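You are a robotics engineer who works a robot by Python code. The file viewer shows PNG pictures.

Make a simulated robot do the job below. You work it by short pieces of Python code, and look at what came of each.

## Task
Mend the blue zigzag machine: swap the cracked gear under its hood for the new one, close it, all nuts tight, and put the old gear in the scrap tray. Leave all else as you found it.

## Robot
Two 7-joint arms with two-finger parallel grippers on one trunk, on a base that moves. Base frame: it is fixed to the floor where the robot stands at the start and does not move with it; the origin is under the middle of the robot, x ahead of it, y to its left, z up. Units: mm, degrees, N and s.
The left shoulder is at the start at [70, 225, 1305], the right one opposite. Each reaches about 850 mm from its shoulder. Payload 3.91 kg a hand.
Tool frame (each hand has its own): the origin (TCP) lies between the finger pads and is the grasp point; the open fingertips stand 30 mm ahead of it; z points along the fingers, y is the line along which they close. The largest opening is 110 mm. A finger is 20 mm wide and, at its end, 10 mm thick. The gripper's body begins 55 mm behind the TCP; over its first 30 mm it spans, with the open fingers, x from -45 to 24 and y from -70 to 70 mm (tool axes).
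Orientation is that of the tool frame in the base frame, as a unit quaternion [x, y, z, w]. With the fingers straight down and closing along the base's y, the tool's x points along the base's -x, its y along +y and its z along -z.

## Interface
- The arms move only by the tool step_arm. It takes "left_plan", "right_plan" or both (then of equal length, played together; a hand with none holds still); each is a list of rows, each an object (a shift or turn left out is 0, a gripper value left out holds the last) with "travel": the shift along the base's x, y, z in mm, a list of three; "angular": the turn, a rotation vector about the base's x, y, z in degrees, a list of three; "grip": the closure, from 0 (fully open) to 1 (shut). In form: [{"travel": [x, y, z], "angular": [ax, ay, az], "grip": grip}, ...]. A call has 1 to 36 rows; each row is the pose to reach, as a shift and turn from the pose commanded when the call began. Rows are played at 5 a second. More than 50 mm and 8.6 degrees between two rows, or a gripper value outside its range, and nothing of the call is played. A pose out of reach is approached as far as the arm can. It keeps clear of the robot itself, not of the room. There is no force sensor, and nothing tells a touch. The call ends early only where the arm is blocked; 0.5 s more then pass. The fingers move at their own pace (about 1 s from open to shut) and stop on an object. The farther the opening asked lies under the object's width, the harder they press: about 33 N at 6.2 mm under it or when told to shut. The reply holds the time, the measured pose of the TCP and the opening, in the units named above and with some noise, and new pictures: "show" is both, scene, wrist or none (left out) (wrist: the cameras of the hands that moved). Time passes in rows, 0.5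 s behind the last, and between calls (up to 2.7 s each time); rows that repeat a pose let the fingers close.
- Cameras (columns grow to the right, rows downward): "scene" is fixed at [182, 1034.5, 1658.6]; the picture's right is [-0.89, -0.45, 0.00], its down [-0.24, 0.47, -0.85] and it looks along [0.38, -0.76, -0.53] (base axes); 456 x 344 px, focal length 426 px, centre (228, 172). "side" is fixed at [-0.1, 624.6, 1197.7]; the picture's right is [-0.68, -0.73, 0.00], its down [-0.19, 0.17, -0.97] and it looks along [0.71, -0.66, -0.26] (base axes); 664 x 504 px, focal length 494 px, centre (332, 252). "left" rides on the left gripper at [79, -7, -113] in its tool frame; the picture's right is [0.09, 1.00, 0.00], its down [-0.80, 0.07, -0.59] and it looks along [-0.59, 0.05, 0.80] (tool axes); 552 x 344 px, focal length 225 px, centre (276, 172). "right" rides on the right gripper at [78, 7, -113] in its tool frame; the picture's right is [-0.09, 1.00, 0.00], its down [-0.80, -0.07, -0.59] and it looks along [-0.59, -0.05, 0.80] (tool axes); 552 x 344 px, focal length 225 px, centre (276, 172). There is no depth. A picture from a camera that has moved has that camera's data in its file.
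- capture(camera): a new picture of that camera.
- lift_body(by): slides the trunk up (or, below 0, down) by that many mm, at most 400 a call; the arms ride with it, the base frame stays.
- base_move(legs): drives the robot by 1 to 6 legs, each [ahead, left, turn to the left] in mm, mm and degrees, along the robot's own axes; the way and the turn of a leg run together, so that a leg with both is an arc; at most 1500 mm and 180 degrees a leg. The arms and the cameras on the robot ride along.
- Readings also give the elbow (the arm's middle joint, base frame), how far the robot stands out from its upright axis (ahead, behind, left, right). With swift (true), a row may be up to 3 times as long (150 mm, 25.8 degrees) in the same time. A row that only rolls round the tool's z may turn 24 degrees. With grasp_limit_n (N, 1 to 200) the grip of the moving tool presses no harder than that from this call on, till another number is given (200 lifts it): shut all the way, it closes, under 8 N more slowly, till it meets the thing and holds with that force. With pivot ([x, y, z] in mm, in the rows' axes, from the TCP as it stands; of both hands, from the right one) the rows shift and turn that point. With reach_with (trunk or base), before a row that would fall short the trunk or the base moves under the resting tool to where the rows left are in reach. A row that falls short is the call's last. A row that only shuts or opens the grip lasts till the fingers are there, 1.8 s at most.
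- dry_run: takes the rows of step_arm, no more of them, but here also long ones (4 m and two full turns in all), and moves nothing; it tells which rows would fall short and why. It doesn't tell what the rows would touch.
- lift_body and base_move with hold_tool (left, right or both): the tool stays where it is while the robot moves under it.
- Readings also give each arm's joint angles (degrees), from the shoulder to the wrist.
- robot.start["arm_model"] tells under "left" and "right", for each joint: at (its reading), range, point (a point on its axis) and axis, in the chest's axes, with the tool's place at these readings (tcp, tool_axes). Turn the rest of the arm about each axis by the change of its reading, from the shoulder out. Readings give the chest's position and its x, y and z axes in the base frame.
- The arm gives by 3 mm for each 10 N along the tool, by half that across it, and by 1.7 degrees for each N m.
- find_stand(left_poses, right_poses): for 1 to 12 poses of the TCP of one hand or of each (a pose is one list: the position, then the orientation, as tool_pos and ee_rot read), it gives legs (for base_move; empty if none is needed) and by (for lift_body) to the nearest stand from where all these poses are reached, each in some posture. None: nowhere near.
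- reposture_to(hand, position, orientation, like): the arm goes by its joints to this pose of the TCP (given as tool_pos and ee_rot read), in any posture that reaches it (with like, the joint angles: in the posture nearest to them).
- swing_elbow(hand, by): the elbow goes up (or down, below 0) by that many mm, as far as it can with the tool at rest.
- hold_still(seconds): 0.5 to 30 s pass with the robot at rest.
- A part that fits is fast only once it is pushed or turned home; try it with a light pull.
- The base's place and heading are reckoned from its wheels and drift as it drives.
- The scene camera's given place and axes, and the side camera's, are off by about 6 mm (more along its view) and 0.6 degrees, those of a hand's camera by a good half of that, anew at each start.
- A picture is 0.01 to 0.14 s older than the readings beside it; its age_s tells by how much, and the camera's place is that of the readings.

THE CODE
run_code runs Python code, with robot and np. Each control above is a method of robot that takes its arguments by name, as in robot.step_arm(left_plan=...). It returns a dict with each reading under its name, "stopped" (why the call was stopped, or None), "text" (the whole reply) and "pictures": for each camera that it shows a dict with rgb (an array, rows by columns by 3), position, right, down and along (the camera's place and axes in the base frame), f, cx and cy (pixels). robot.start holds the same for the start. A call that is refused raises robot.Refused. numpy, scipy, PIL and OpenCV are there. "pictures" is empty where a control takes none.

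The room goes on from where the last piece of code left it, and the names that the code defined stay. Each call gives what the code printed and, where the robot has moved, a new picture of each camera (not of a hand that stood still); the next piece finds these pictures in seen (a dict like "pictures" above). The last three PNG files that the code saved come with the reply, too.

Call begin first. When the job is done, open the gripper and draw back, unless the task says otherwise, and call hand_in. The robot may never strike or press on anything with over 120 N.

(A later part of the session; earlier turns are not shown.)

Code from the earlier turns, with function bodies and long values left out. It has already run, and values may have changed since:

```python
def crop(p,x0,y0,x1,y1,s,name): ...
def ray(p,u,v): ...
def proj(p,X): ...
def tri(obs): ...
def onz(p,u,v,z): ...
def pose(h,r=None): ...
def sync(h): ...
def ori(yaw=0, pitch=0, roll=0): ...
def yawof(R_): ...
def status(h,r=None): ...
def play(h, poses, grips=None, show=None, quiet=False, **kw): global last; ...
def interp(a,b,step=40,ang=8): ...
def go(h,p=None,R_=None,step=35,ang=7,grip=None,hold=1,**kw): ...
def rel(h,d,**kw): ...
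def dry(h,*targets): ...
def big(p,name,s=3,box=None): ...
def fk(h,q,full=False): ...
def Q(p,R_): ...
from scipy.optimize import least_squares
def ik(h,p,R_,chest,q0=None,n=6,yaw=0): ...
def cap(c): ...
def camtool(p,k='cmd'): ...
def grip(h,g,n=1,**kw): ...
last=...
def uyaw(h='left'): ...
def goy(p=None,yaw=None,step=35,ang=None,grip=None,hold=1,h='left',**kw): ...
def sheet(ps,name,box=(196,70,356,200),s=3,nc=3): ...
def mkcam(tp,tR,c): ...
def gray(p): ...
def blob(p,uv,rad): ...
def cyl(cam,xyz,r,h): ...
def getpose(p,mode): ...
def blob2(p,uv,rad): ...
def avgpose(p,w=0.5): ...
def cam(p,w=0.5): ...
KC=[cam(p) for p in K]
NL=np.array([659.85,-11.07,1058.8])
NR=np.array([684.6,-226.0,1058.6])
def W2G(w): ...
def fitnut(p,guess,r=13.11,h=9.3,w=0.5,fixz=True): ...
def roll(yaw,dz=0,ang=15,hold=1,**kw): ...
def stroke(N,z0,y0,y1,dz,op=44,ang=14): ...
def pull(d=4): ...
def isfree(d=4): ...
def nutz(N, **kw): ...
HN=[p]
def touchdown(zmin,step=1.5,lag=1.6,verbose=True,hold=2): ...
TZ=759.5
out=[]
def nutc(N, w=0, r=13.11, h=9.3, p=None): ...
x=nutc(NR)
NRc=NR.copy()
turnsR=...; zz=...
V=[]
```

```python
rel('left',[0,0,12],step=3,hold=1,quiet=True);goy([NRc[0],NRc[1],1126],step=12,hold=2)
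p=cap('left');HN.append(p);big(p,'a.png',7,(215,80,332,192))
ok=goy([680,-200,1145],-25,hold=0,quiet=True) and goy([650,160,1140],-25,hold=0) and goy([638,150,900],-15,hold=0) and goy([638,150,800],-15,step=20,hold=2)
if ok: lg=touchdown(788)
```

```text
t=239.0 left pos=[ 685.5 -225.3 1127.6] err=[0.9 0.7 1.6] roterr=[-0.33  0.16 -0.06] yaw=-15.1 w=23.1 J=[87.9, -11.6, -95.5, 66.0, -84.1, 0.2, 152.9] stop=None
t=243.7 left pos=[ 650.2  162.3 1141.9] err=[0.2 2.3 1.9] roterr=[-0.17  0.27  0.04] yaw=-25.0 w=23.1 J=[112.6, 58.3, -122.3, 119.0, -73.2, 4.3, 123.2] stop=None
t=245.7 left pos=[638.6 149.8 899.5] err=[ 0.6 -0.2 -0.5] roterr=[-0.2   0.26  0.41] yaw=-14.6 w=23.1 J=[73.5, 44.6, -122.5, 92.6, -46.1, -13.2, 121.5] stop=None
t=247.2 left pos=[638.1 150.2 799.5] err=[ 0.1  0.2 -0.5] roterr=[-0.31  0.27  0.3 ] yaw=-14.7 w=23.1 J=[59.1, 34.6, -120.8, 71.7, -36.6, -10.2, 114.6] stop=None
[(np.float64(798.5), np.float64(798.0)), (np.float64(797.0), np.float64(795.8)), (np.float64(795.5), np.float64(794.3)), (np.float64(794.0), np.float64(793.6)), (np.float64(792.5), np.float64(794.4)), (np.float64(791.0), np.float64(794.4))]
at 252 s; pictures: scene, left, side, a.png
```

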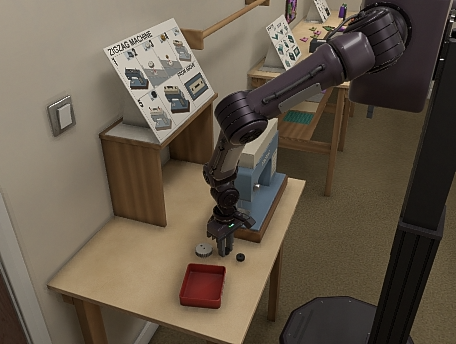

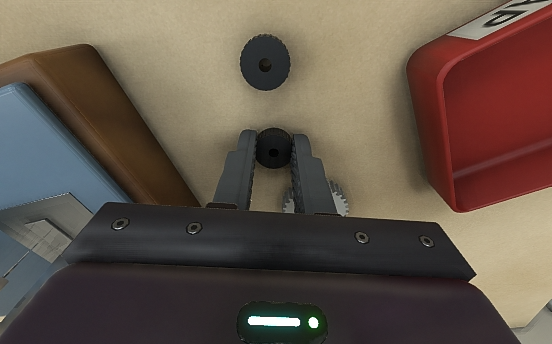

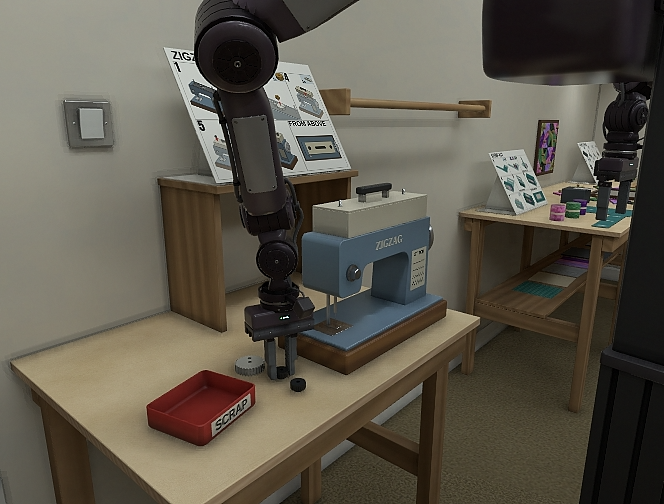

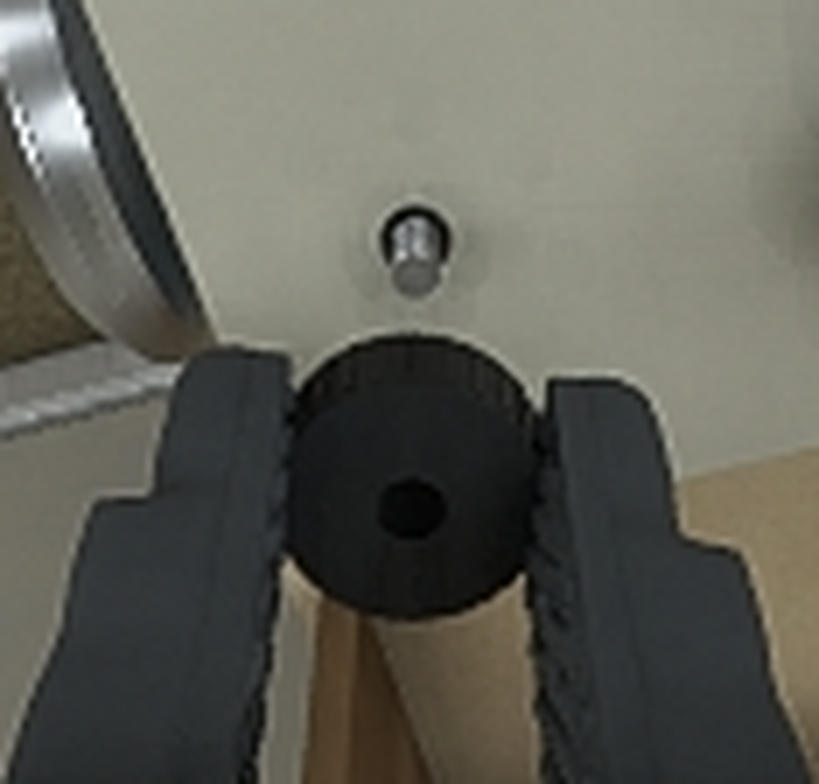

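```python
SR=np.array([638,150,792.3])
goy(SR,hold=1,quiet=True);grip('left',W2G(50),1)
goy([638,150,835],step=12,hold=2,quiet=True);print(nutc([638,150,TZ+14]),nutc([585,155,TZ+14]))
HC=(NL+NR)/2;MY=np.degrees(np.arctan2(NR[0]-NL[0],NL[1]-NR[1]));print(HC,MY)
goy([635,165,1000],-40,hold=0,quiet=True) and goy([640,150,1140],MY-90,hold=0,quiet=True) and goy([HC[0],HC[1],1140],MY-90,hold=3)
H1=cap('left')
print('handle L end',tri([(KC[8],230+612/5,428/5),(KC[14],220+346/6,617/6),(KC[7],180+455/4,587/4)]))
print('handle R end',tri([(KC[8],230+1222/5,522/5),(KC[14],220+309/6,1032/6),(KC[7],180+890/4,448/4)]))
big(H1,'a.png',5,(200,0,350,215))
dry('left',([HC[0],HC[1],1085],ori(MY-90)),([HC[0],HC[1],1180],ori(MY-90)),([700,315,1180],ori(MY-90)),([790,315,1000],ori(MY-90)),([790,315,855],ori(MY-90)))
```

```text
t=253.1 left pos=[637.3 150.2 791.6] err=[-0.7  0.2 -0.7] roterr=[-0.05  0.47  0.3 ] yaw=-14.7 w=49.9 J=[57.9, 33.5, -120.7, 69.7, -36.1, -10.0, 114.3] stop=None
[638.35 150.02 773.04] [585.81 154.77 772.82]
[ 672.23 -118.53 1058.7 ] 6.5688916806965265
t=260.7 left pos=[ 671.8 -118.6 1140.1] err=[-0.43 -0.07  0.1 ] roterr=[0.14 0.33 0.24] yaw=-83.2 w=49.9 J=[104.0, 6.8, -111.0, 95.5, -69.4, 12.2, 95.4] stop=None
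handle L end (array([ 665.76,  -69.8 , 1070.75]), [[2.2, -1.8], [-1.1, -0.8], [-0.3, 0.5]])
handle R end (array([ 677.62, -166.31, 1073.79]), [[0.8, -0.9], [-0.4, 0.0], [-0.2, 0.3]])
every row is in reach
at 261 s; pictures: scene, left, side, a.png
```

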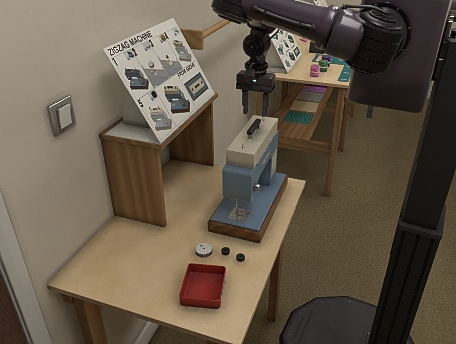

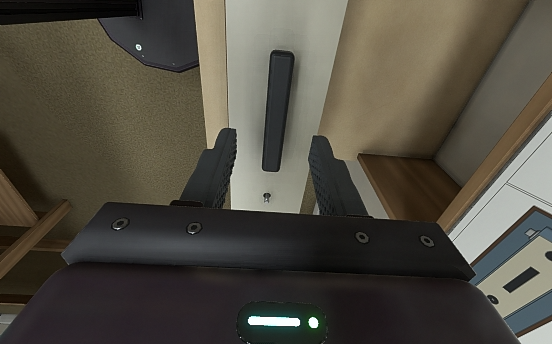

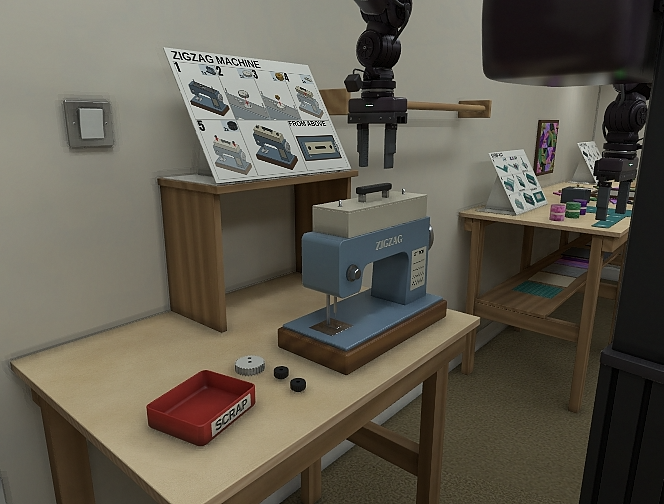

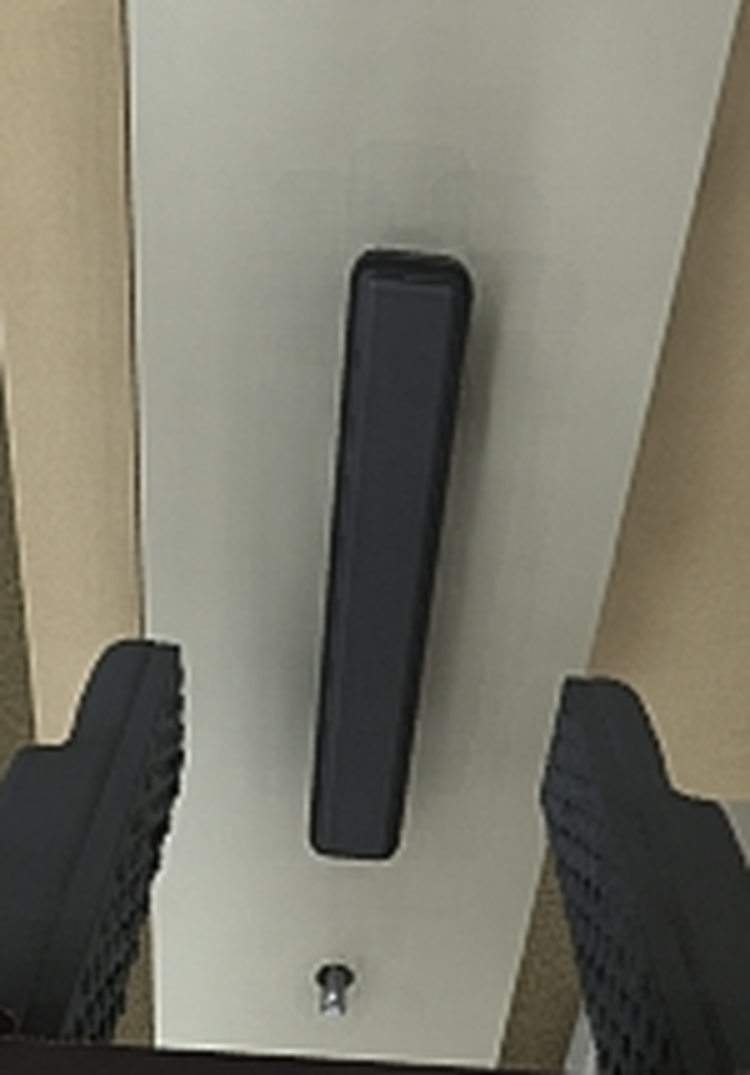

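```python
HG=np.array([HC[0]-0.3,HC[1],1082.])
goy(HG,MY-90,step=12,hold=3)
HP={'open':cap('left')}
grip('left',1,2);HP[0]=cap('left')
for dz in(6,16,40,95):
    if not goy(HG+[0,0,dz],step=5 if dz<20 else 10,hold=3):break
    HP[dz]=cap('left')
sheet([HP[k] for k in HP],'a.png',box=(190,0,370,215),s=3,nc=3)
big(cap('side'),'b.png',7,(290,120,450,260))
```

```text
t=262.4 left pos=[ 672.4 -119.3 1083. ] err=[ 0.47 -0.77  1.  ] roterr=[0.14 0.33 0.24] yaw=-83.2 w=49.9 J=[97.6, 4.9, -115.0, 91.7, -65.4, 7.0, 93.6] stop=None
t=263.8 left pos=[ 672.4 -119.4 1082.7] err=[ 0.47 -0.87  0.7 ] roterr=[0.3  0.34 0.24] yaw=-83.2 w=17.7 J=[97.5, 4.8, -115.0, 91.6, -65.6, 7.0, 93.6] stop=None
t=264.9 left pos=[ 673.8 -119.8 1086.6] err=[ 1.87 -1.27 -1.4 ] roterr=[0.3  0.5  0.24] yaw=-83.2 w=17.7 J=[97.8, 4.7, -115.3, 91.6, -65.3, 7.4, 93.6] stop=None
t=266.0 left pos=[ 673.  -119.8 1098.4] err=[ 1.07 -1.27  0.4 ] roterr=[0.3  0.5  0.24] yaw=-83.2 w=17.7 J=[98.9, 5.2, -114.3, 92.4, -66.4, 8.1, 94.0] stop=None
t=267.3 left pos=[ 672.6 -117.7 1120.8] err=[ 0.67  0.83 -1.2 ] roterr=[0.3  0.5  0.24] yaw=-83.2 w=17.7 J=[101.2, 6.1, -112.1, 94.0, -68.6, 9.9, 94.4] stop=None
t=269.2 left pos=[ 673.8 -119.1 1177.8] err=[ 1.87 -0.56  0.8 ] roterr=[0.3  0.5  0.24] yaw=-83.2 w=17.7 J=[108.6, 7.3, -109.7, 96.7, -70.9, 16.6, 95.9] stop=None
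at 269 s; pictures: scene, left, side, a.png, b.png
```

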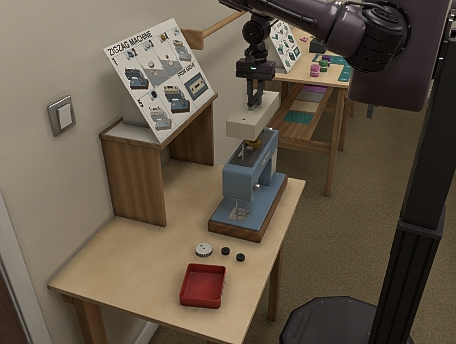

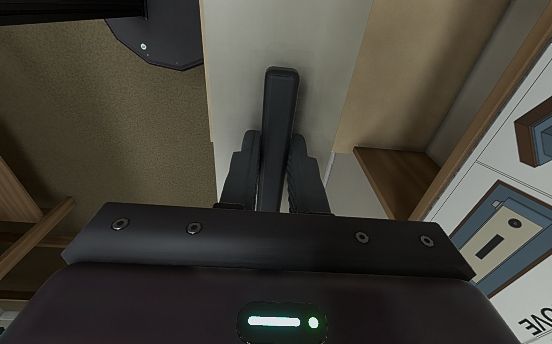

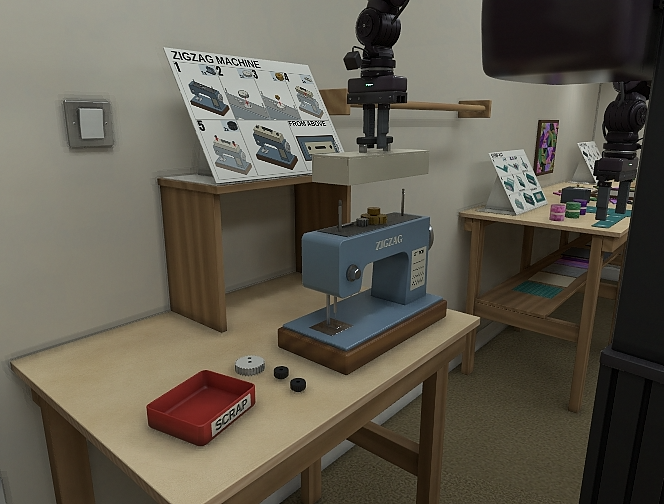

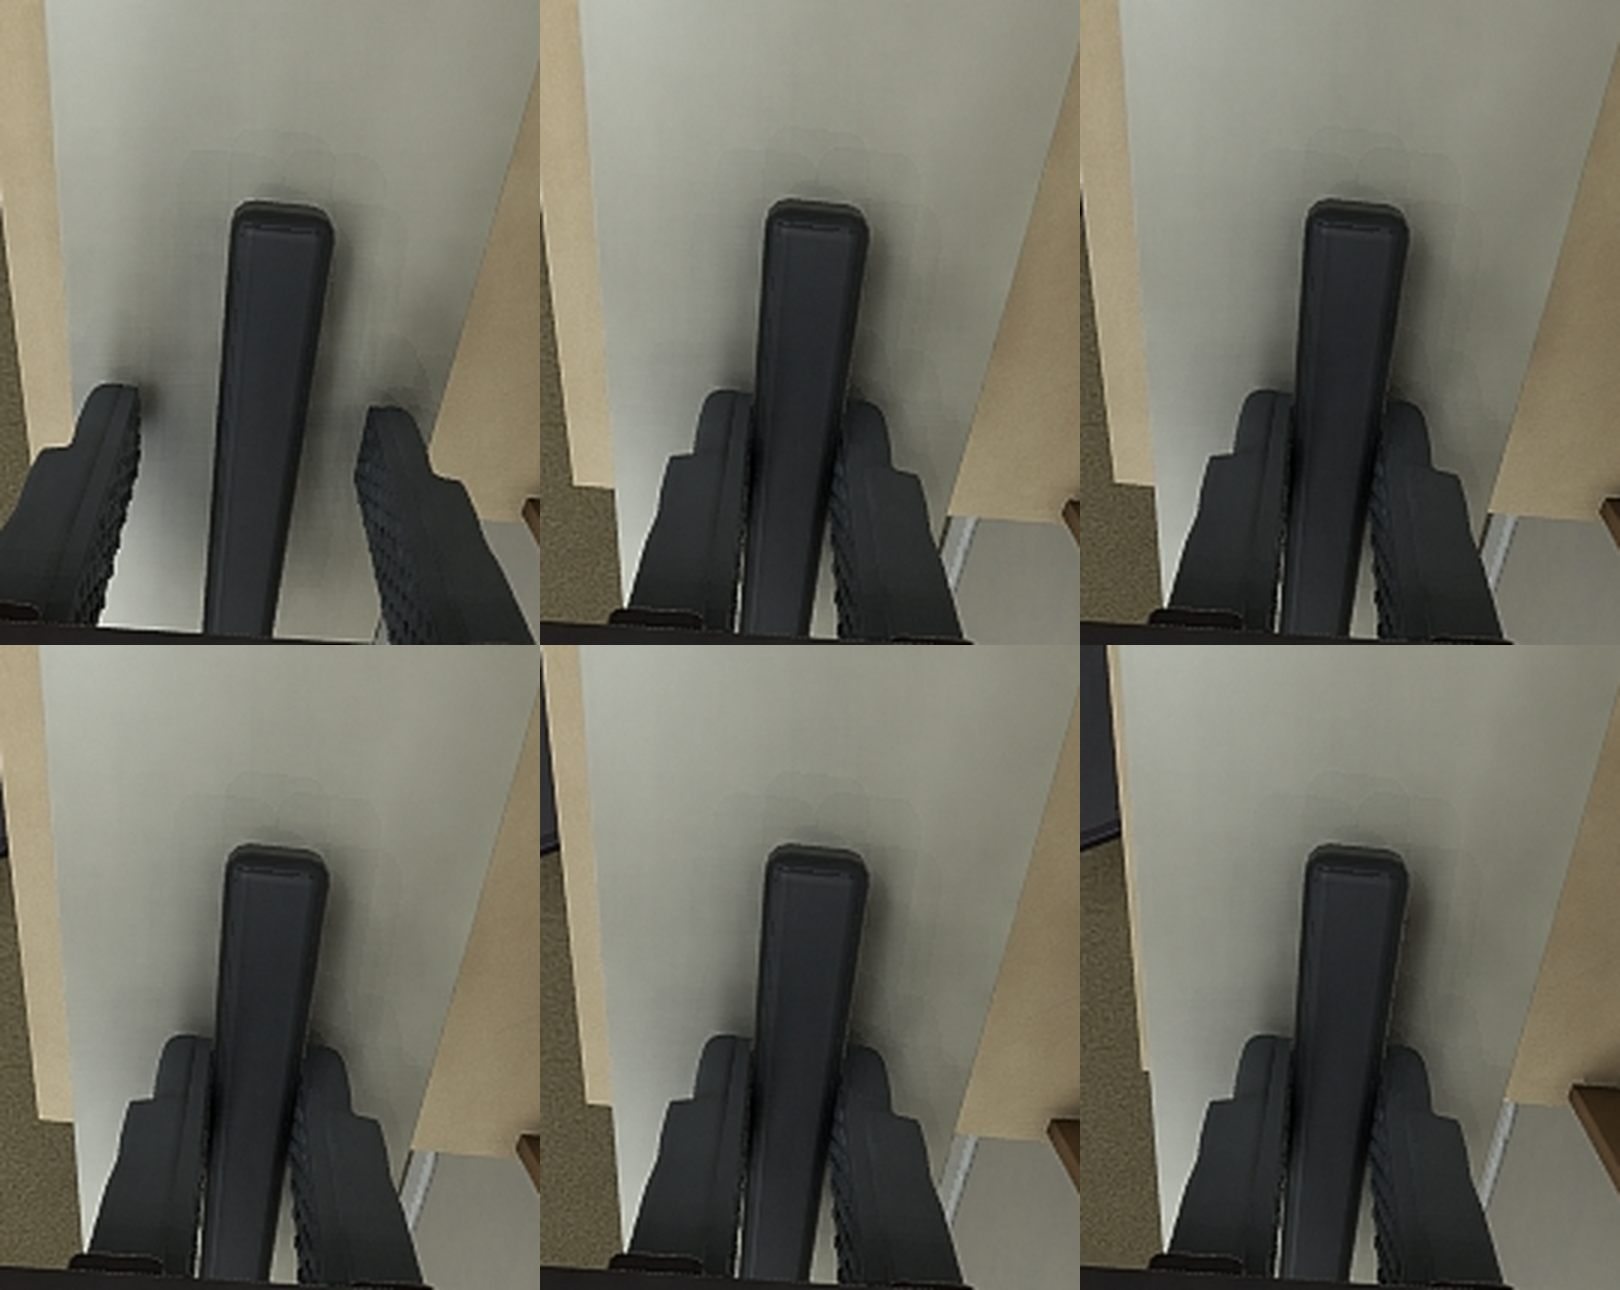

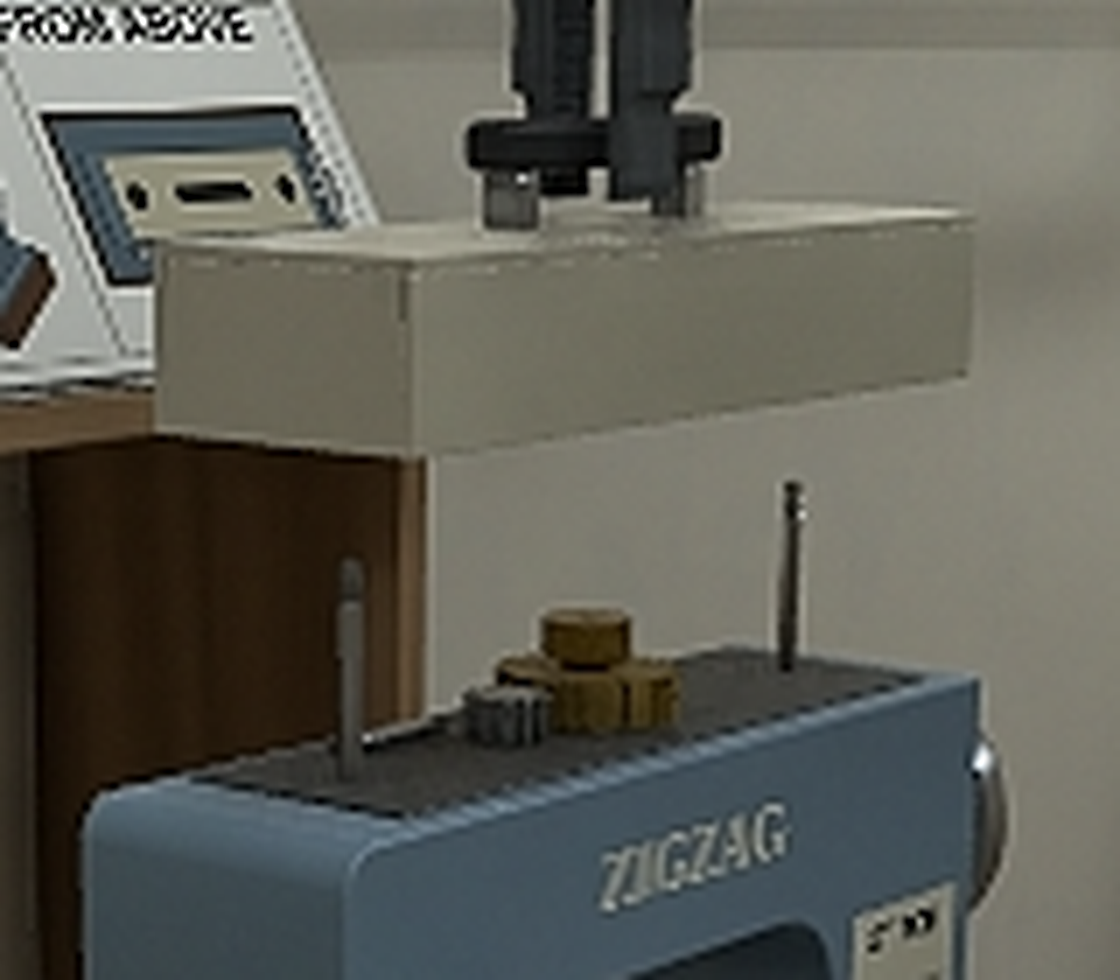

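```python
S=cap('side')
a=(290+413/7,120+262/7);b=(290+413/7,120+458/7)
X=np.array([613.6,12.2,1044.5+95]);print(proj(S,X),a,[(h,proj(S,X-[0,0,h])[1]-proj(S,X)[1]) for h in(44,46,48,50)],b[1]-a[1])
ok=goy([690,315,1180],step=25,hold=0) and goy([790,315,1010],step=25,hold=0) and goy([790,315,875],step=20,hold=2)
big(cap('side'),'b.png',5,(70,240,330,430))
```

```text
[348.31 156.36] (349.0, 157.42857142857144) [(44, np.float64(25.58314122680642)), (46, np.float64(26.730206927595987)), (48, np.float64(27.875917814963344)), (50, np.float64(29.02027628777205))] 28.0
t=273.8 left pos=[ 690.8  317.1 1180.1] err=[0.8 2.1 0.1] roterr=[0.13 0.49 0.24] yaw=-83.2 w=17.7 J=[126.3, 68.7, -133.1, 100.0, -79.5, 10.7, 34.5] stop=None
t=276.3 left pos=[ 792.7  315.1 1010. ] err=[2.7 0.1 0. ] roterr=[0.13 0.49 0.24] yaw=-83.2 w=17.7 J=[89.2, 44.9, -125.1, 62.4, -57.6, 15.1, 29.0] stop=None
t=278.5 left pos=[791.3 315.6 875.1] err=[1.3 0.6 0.1] roterr=[0.13 0.49 0.24] yaw=-83.2 w=17.7 J=[66.7, 28.5, -125.5, 31.5, -44.5, 23.7, 26.9] stop=None
at 278 s; pictures: scene, left, side, b.png
```

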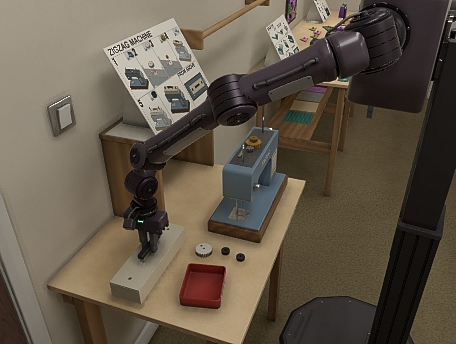

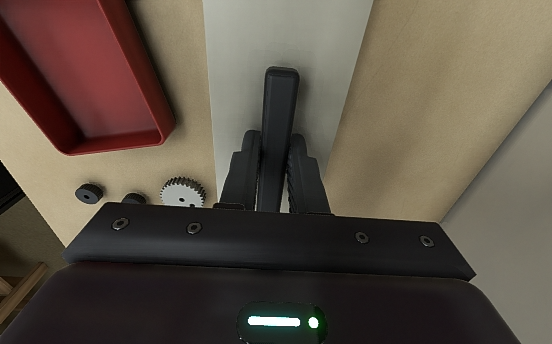

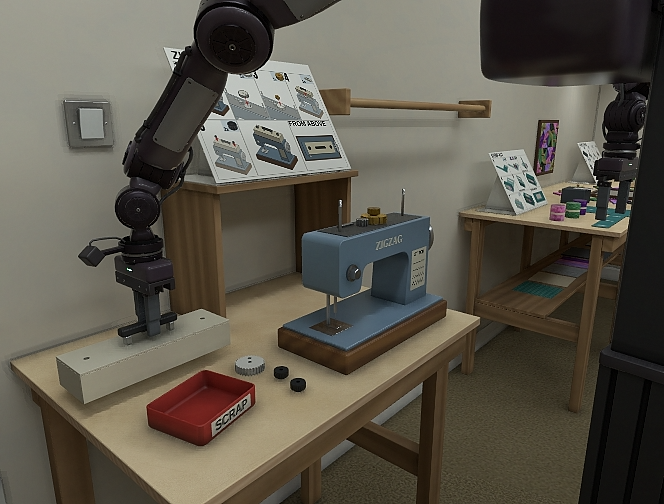

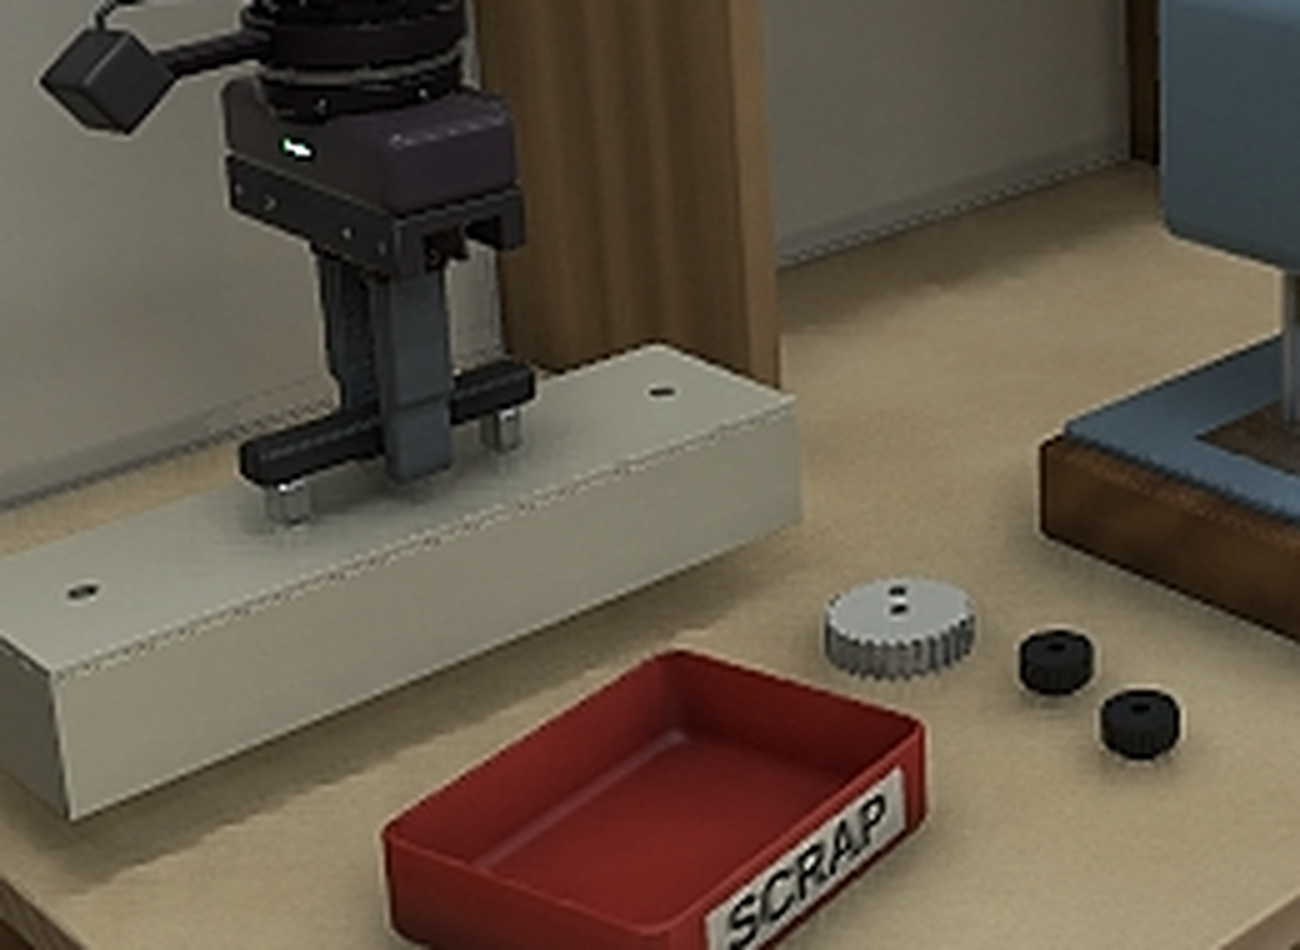

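```python
goy([790,315,852],step=8,hold=2)
lg=touchdown(838);print(last['chest position'],last['trunk travel left (down, up)'])
HP['table']=cap('left')
```

```text
t=280.2 left pos=[791.  315.8 854.6] err=[1.  0.8 2.6] roterr=[0.14 0.33 0.33] yaw=-83.1 w=17.7 J=[61.6, 22.9, -128.1, 20.9, -41.7, 29.1, 27.7] stop=None
[(np.float64(850.5), np.float64(850.9)), (np.float64(849.0), np.float64(848.9)), (np.float64(847.5), np.float64(848.0)), (np.float64(846.0), np.float64(846.2)), (np.float64(844.5), np.float64(846.2))]
[245.5, -92.0, 1431.6] [-929.0, 11.0]
at 284 s; pictures: scene, left, side
```

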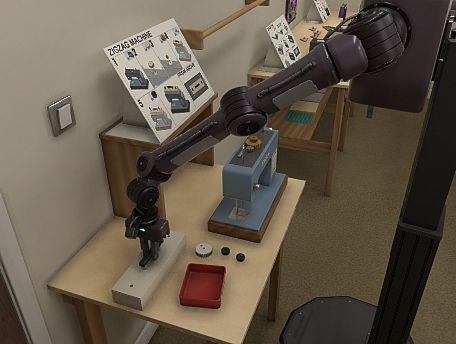

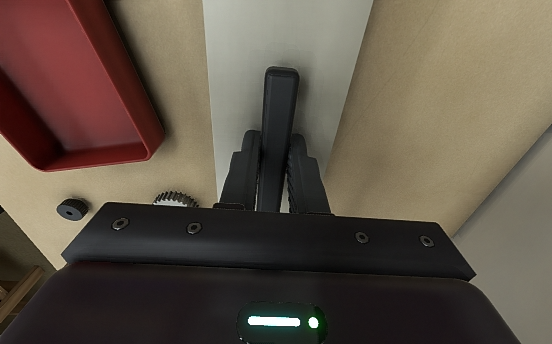

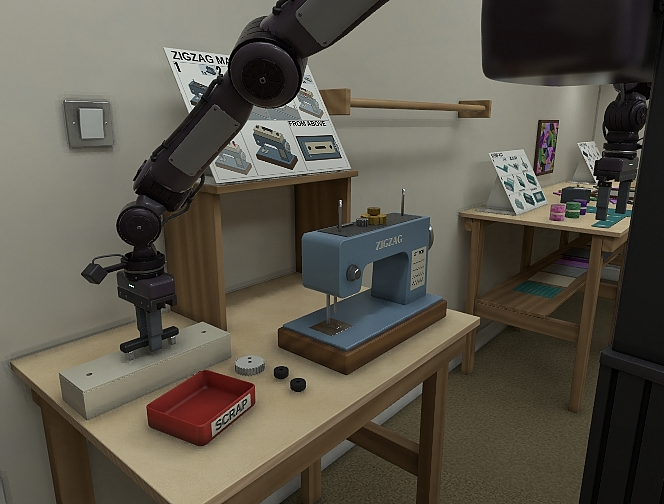

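```python
HT=np.array([790,315,845.])
goy(HT,hold=1,quiet=True);grip('left',W2G(50),1);HP['table_open']=cap('left')
ok=goy([790,315,900],step=12,hold=0,quiet=True) and goy([760,280,1020],hold=0,quiet=True) and goy([680,150,1140],hold=0,quiet=True) and goy([HC[0],HC[1],1115],MY-90,hold=3,grip=0)
M=[cap('left')]
for y in(-15,-130,-174,-264,-330):
    if not goy(None,y,hold=3):break
    M.append(cap('left'))
sheet(M,'a.png',box=(210,60,340,180),s=4,nc=3)
sheet([HP['open'],HP['table_open'],HP[0],HP['table']],'b.png',box=(230,50,330,215),s=4,nc=4)
```

```text
t=285.6 left pos=[790.5 314.9 845.5] err=[ 0.5 -0.1  0.5] roterr=[0.22 0.42 0.24] yaw=-83.2 w=49.5 J=[58.9, 19.8, -131.5, 14.8, -39.4, 33.3, 29.9] stop=None
t=293.9 left pos=[ 671.8 -116.  1116.4] err=[-0.43  2.53  1.4 ] roterr=[0.23 0.26 0.24] yaw=-83.2 w=109.9 J=[98.3, 7.2, -109.9, 93.4, -70.7, 7.3, 93.0] stop=None
t=295.6 left pos=[ 672.5 -118.2 1115.3] err=[0.27 0.33 0.3 ] roterr=[-0.18  0.37  0.18] yaw=-14.8 w=109.9 J=[96.2, 8.1, -106.7, 92.9, -73.7, 5.6, 159.9] stop=None
t=297.5 left pos=[ 673.1 -117.7 1114.6] err=[ 0.88  0.83 -0.4 ] roterr=[0.26 0.25 0.05] yaw=-129.9 w=109.9 J=[109.1, 2.0, -122.7, 95.7, -56.6, 16.1, 53.1] stop=None
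t=299.0 left pos=[ 673.8 -118.  1113.9] err=[ 1.57  0.53 -1.1 ] roterr=[ 0.45  0.14 -0.16] yaw=-174.2 w=109.9 J=[115.5, -2.1, -129.7, 97.3, -47.3, 20.7, 14.3] stop=None
t=300.7 left pos=[ 672.5 -118.4 1115.7] err=[0.27 0.13 0.7 ] roterr=[ 0.17 -0.15  0.16] yaw=96.2 w=109.9 J=[117.0, -2.9, -131.1, 98.2, -44.9, 21.1, -74.0] stop=None
t=302.4 left pos=[ 672.9 -118.7 1115.6] err=[ 0.67 -0.17  0.6 ] roterr=[-0.03  0.11  0.27] yaw=30.3 w=109.9 J=[119.0, -4.6, -133.9, 98.5, -40.6, 22.5, -137.9] stop=None
at 302 s; pictures: scene, left, side, a.png, b.png
```

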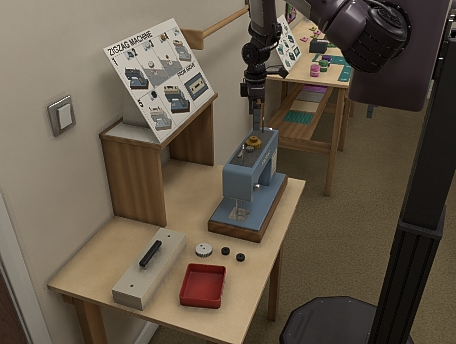

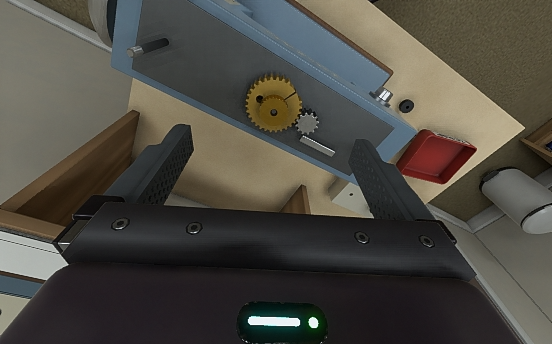

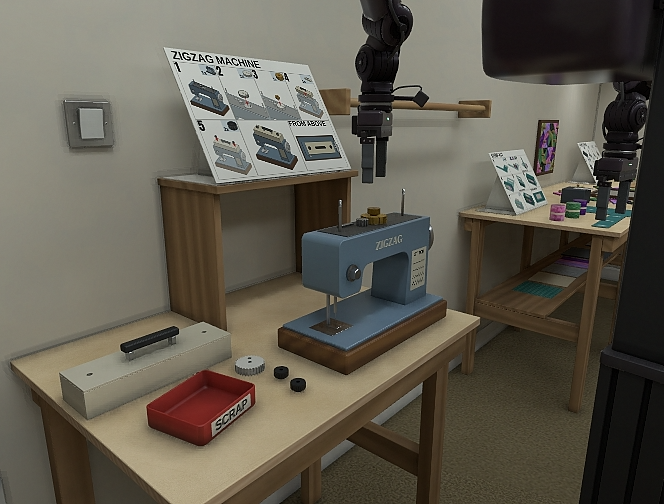

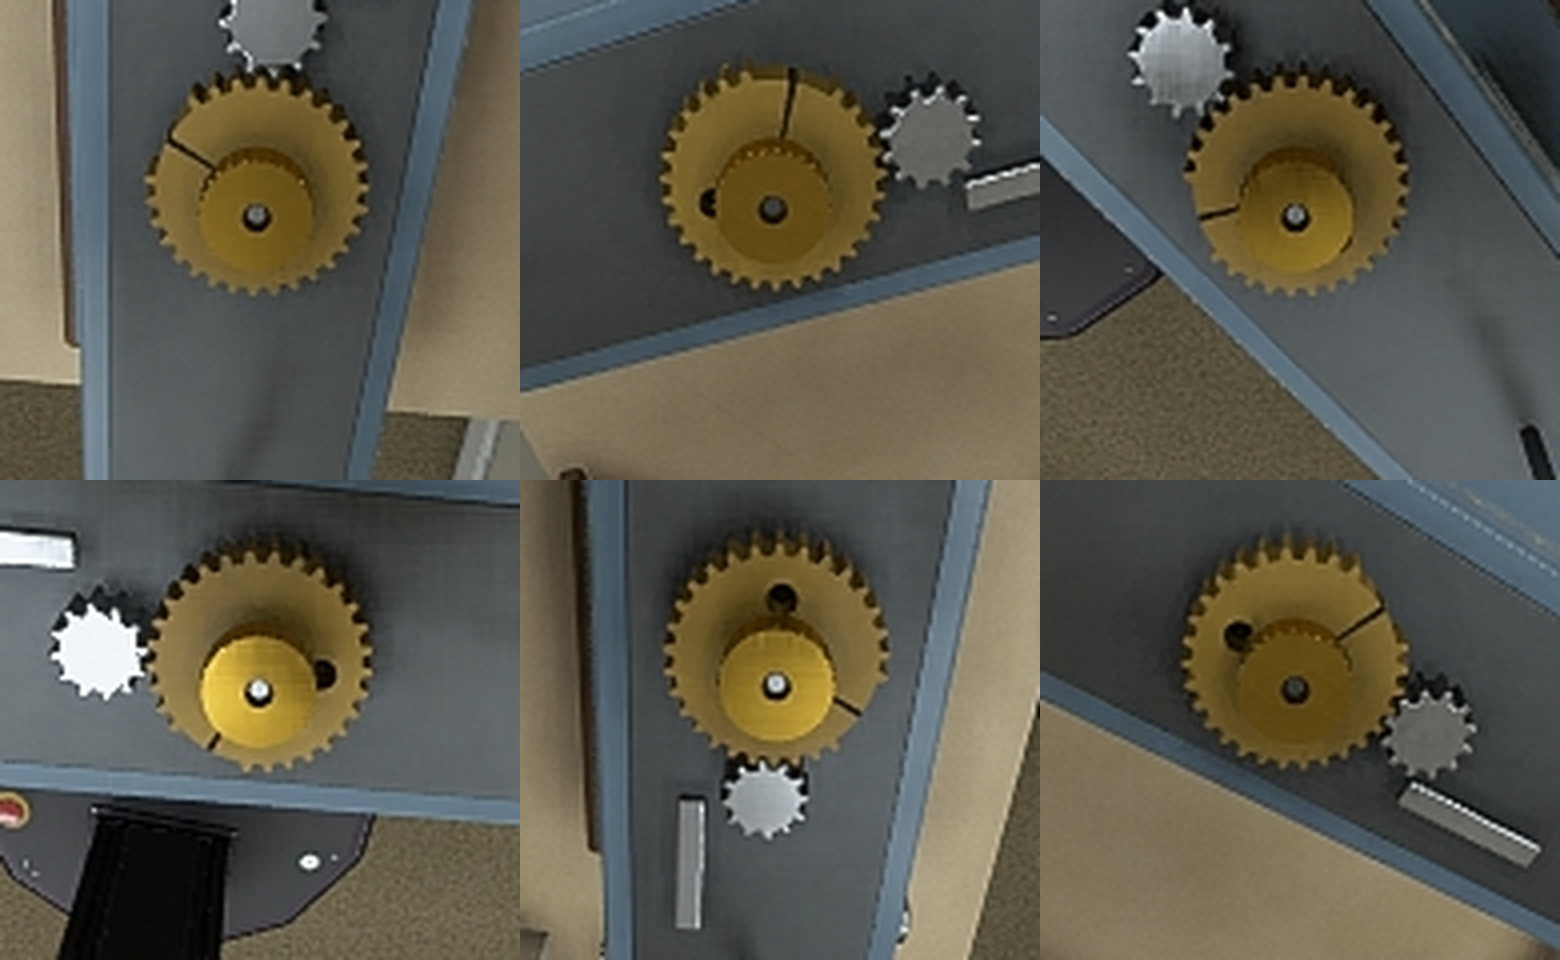

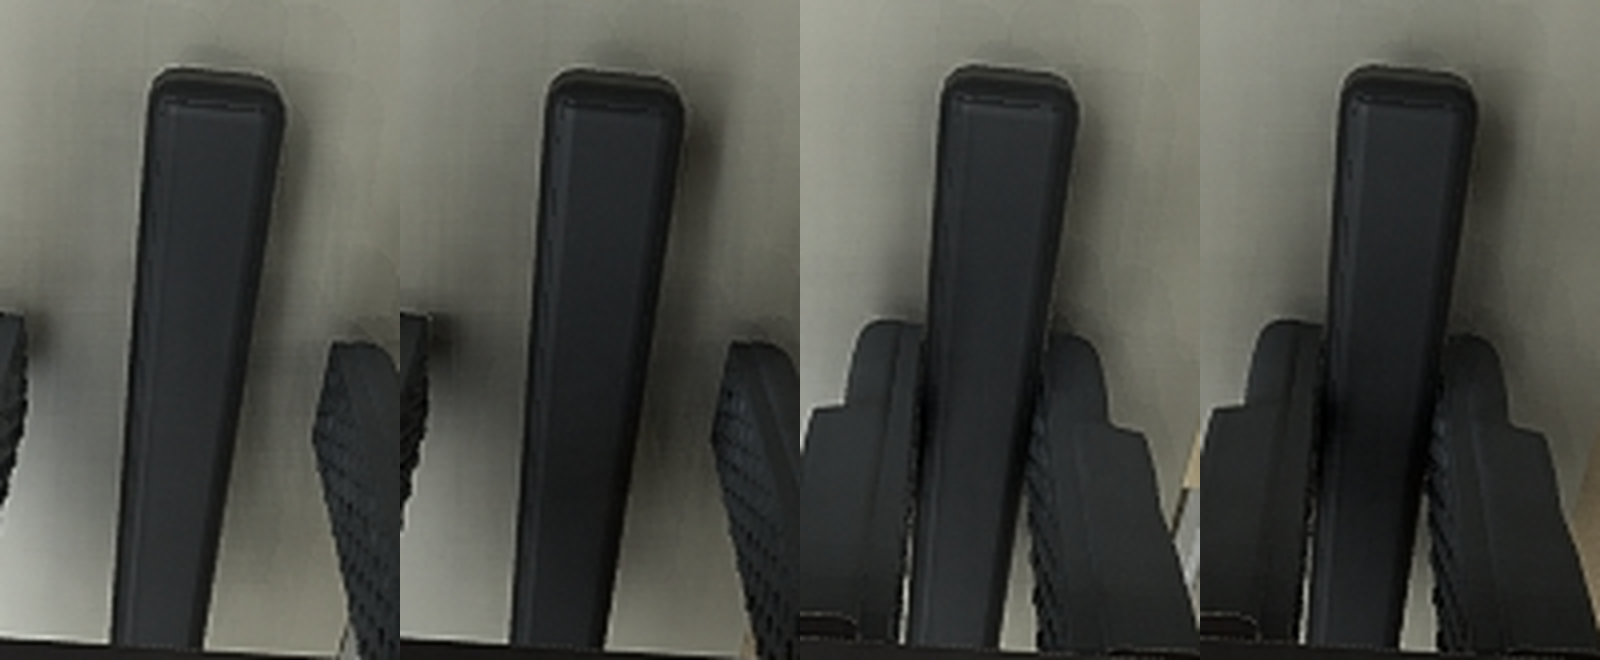

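```python
MC=[cam(p) for p in M]
def T_(idx,pts,cs=MC,o=(210,60),s=4): return tri([(cs[i],o[0]+u/s,o[1]+v/s) for i,(u,v) in zip(idx,pts)])
B,e=T_(range(6),[(257,217),(253,209),(255,216),(259,212),(257,206),(255,209)]);print('nut top',B,e)
Ph,e=T_([3,4,5,1],[(322,194),(262,119),(199,155),(194,203)]);print('hole',Ph,e,np.linalg.norm((Ph-B)[:2]),np.degrees(np.arctan2((Ph-B)[1],(Ph-B)[0])))
print('crack',T_(range(6),[(169,142),(272,80),(159,219),(211,269),(340,234),(343,129)]))
print('pinion',T_([1,2,3,4,5],[(410,141),(141,65),(99,176),(245,322),(389,255)]))
print('nut diam',np.linalg.norm(onz(MC[3],210+201/4,60+212/4,B[2])-onz(MC[3],210+316/4,60+212/4,B[2])))
print('deck',T_([3,4],[(74,88),(161,319)]))
```

```text
nut top [ 672.23 -118.95 1026.02] [[-0.1, -0.1], [0.4, 0.3], [0.8, -0.5], [0.3, 0.5], [0.3, 0.2], [0.2, -0.4]]
hole [ 674.16 -133.88 1010.77] [[0.3, 0.0], [0.2, -0.1], [0.1, -0.2], [0.5, 0.3]] 15.057234471970789 -82.62276727385323
crack (array([ 649.46, -110.72, 1011.92]), [[-0.2, -0.4], [0.5, 0.9], [0.8, -0.6], [0.0, 0.7], [0.6, 0.1], [-0.1, -0.6]])
pinion (array([ 667.75,  -81.07, 1010.47]), [[0.5, 0.0], [0.8, -0.4], [0.5, 0.2], [0.5, 0.3], [0.1, -0.1]])
nut diam 25.943216563035005
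deck (array([ 688.38,  -74.6 , 1008.17]), [[2.0, -2.1], [1.5, 1.9]])
at 302 s; pictures: none, as the robot has not moved
```

```python
NB=np.array([672.0,-118.9,1025.8])
goy([NB[0],NB[1],1070],-335,hold=1,grip=W2G(48),quiet=True)
goy([NB[0],NB[1],1044.7],step=7,hold=3)
V=[cap('left')]
grip('left',1,2);V.append(cap('left'))
roll(-290,0.1,ang=6);V.append(cap('left'))
roll(-174,0.4,ang=10);V.append(cap('left'))
roll(-15,0.5,ang=12);V.append(cap('left'))
grip('left',W2G(48),1);V.append(cap('left'))
sheet(V,'a.png',box=(210,85,340,205),s=4,nc=3)
```

```text
t=305.2 left pos=[ 672.4 -118.1 1045. ] err=[0.4 0.8 0.3] roterr=[-0.06 -0.25  0.07] yaw=25.1 w=47.8 J=[107.3, -6.1, -135.6, 92.3, -42.0, 15.2, -146.7] stop=None
t=306.4 left pos=[ 672.5 -118.5 1044.3] err=[ 0.5  0.4 -0.4] roterr=[ 0.14 -0.09  0.07] yaw=25.1 w=24.2 J=[107.2, -6.2, -135.7, 92.2, -42.0, 15.3, -146.6] stop=None
t=308.5 left pos=[ 673.  -118.1 1044.5] err=[ 1.   0.8 -0.3] roterr=[-0.07  0.09 -0.11] yaw=69.9 w=23.3 J=[98.9, 0.3, -125.3, 90.0, -54.5, 8.7, -110.2] stop=None
t=311.3 left pos=[ 672.9 -118.4 1044.8] err=[ 0.9  0.5 -0.4] roterr=[0.34 0.13 0.19] yaw=-173.8 w=23.3 J=[83.3, 7.0, -105.5, 85.4, -73.4, -5.4, -5.1] stop=None
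t=314.7 left pos=[ 672.7 -118.8 1044.5] err=[ 0.7  0.1 -1.2] roterr=[-0.08  0.24  0.3 ] yaw=-14.7 w=23.3 J=[80.6, 8.1, -101.9, 84.9, -75.7, -8.0, 152.2] stop=None
t=315.7 left pos=[ 673.  -118.7 1044.9] err=[ 1.   0.2 -0.8] roterr=[-0.08  0.24  0.3 ] yaw=-14.7 w=48.2 J=[80.6, 7.9, -101.9, 84.7, -75.8, -7.9, 152.2] stop=None
at 316 s; pictures: scene, left, side, a.png
```

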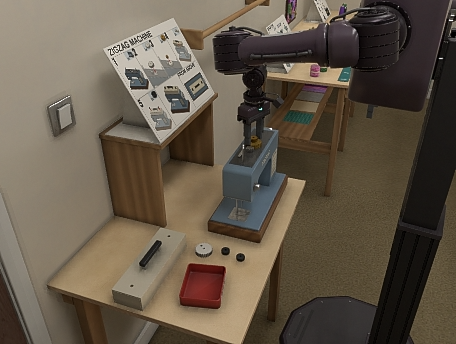

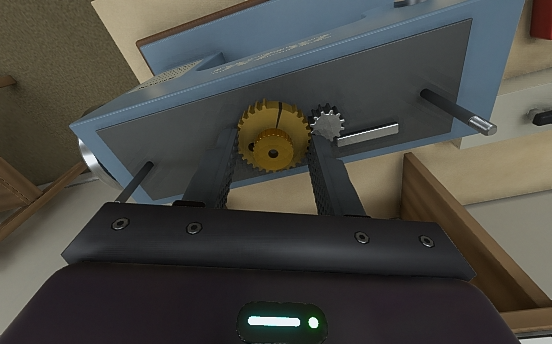

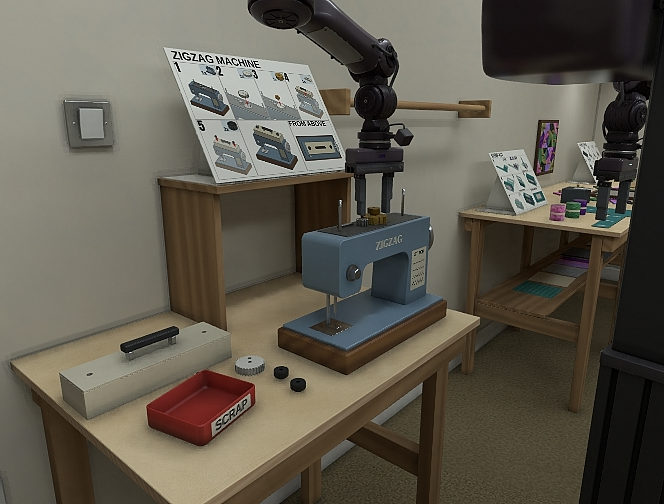

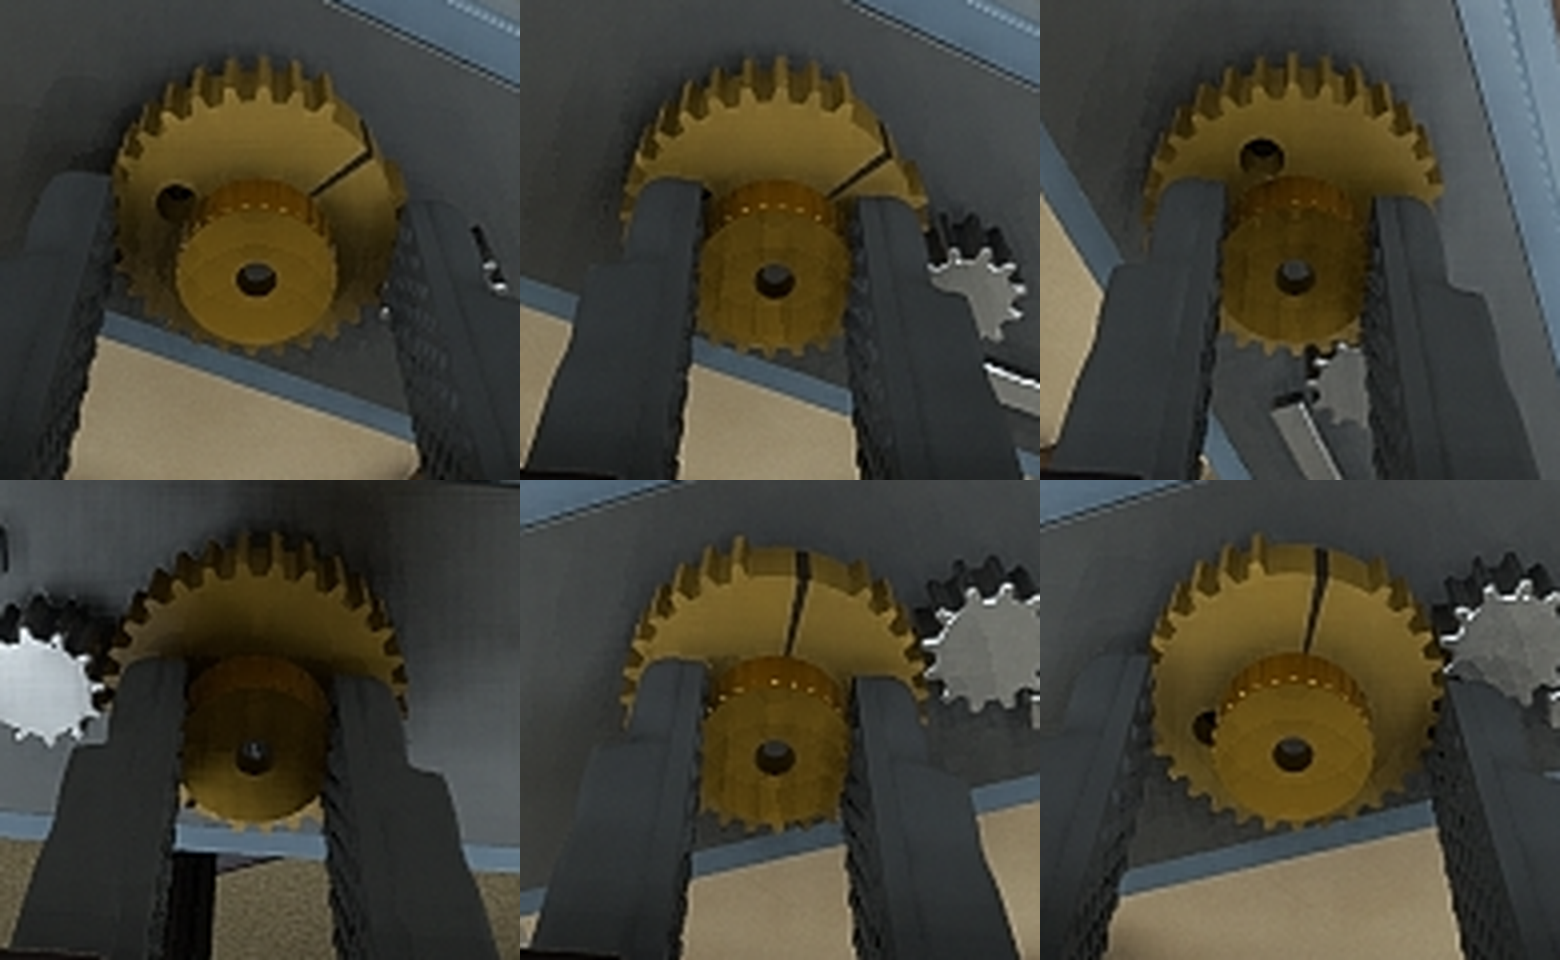

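```python
zz=1045.5;turnsB=320;V=[]
for k in range(5):
    if k: grip('left',W2G(48),1,quiet=True)
    if not stroke(NB,zz,-335,-15,1.0):break
    turnsB+=320
    fr=isfree();V.append(cap('left'))
    if fr:print('free',turnsB,zz);break
    rel('left',[0,0,-4],step=2,quiet=True);zz+=0.9
sheet(V,'a.png',box=(235,92,312,192),s=4,nc=5)
```

```text
t=325.8 left pos=[ 673.2 -118.2 1046.9] err=[1.2 0.7 0.4] roterr=[0.13 0.1  0.3 ] yaw=-14.7 w=23.4 J=[82.5, 7.6, -103.1, 85.7, -75.4, -6.3, 153.5] stop=None
pull 1046.9 1046.9
t=338.9 left pos=[ 673.2 -118.2 1047.9] err=[1.2 0.7 0.5] roterr=[-0.21  0.14  0.07] yaw=-14.9 w=23.3 J=[81.3, 8.0, -102.9, 85.3, -74.8, -7.5, 152.5] stop=None
pull 1047.9 1047.9
t=351.6 left pos=[ 672.8 -118.2 1050.1] err=[0.8 0.7 1.8] roterr=[0.14 0.21 0.07] yaw=-14.9 w=23.5 J=[82.7, 7.7, -103.3, 85.6, -75.2, -6.0, 153.2] stop=None
pull 1050.1 1050.1
t=364.8 left pos=[ 672.7 -117.8 1049.3] err=[0.7 1.1 0.1] roterr=[-0.45  0.06  0.18] yaw=-14.8 w=23.4 J=[81.5, 8.3, -102.0, 85.9, -75.7, -7.3, 152.9] stop=None
pull 1049.3 1053.6
free 1600 1048.2000000000003
at 366 s; pictures: scene, left, side, a.png
```

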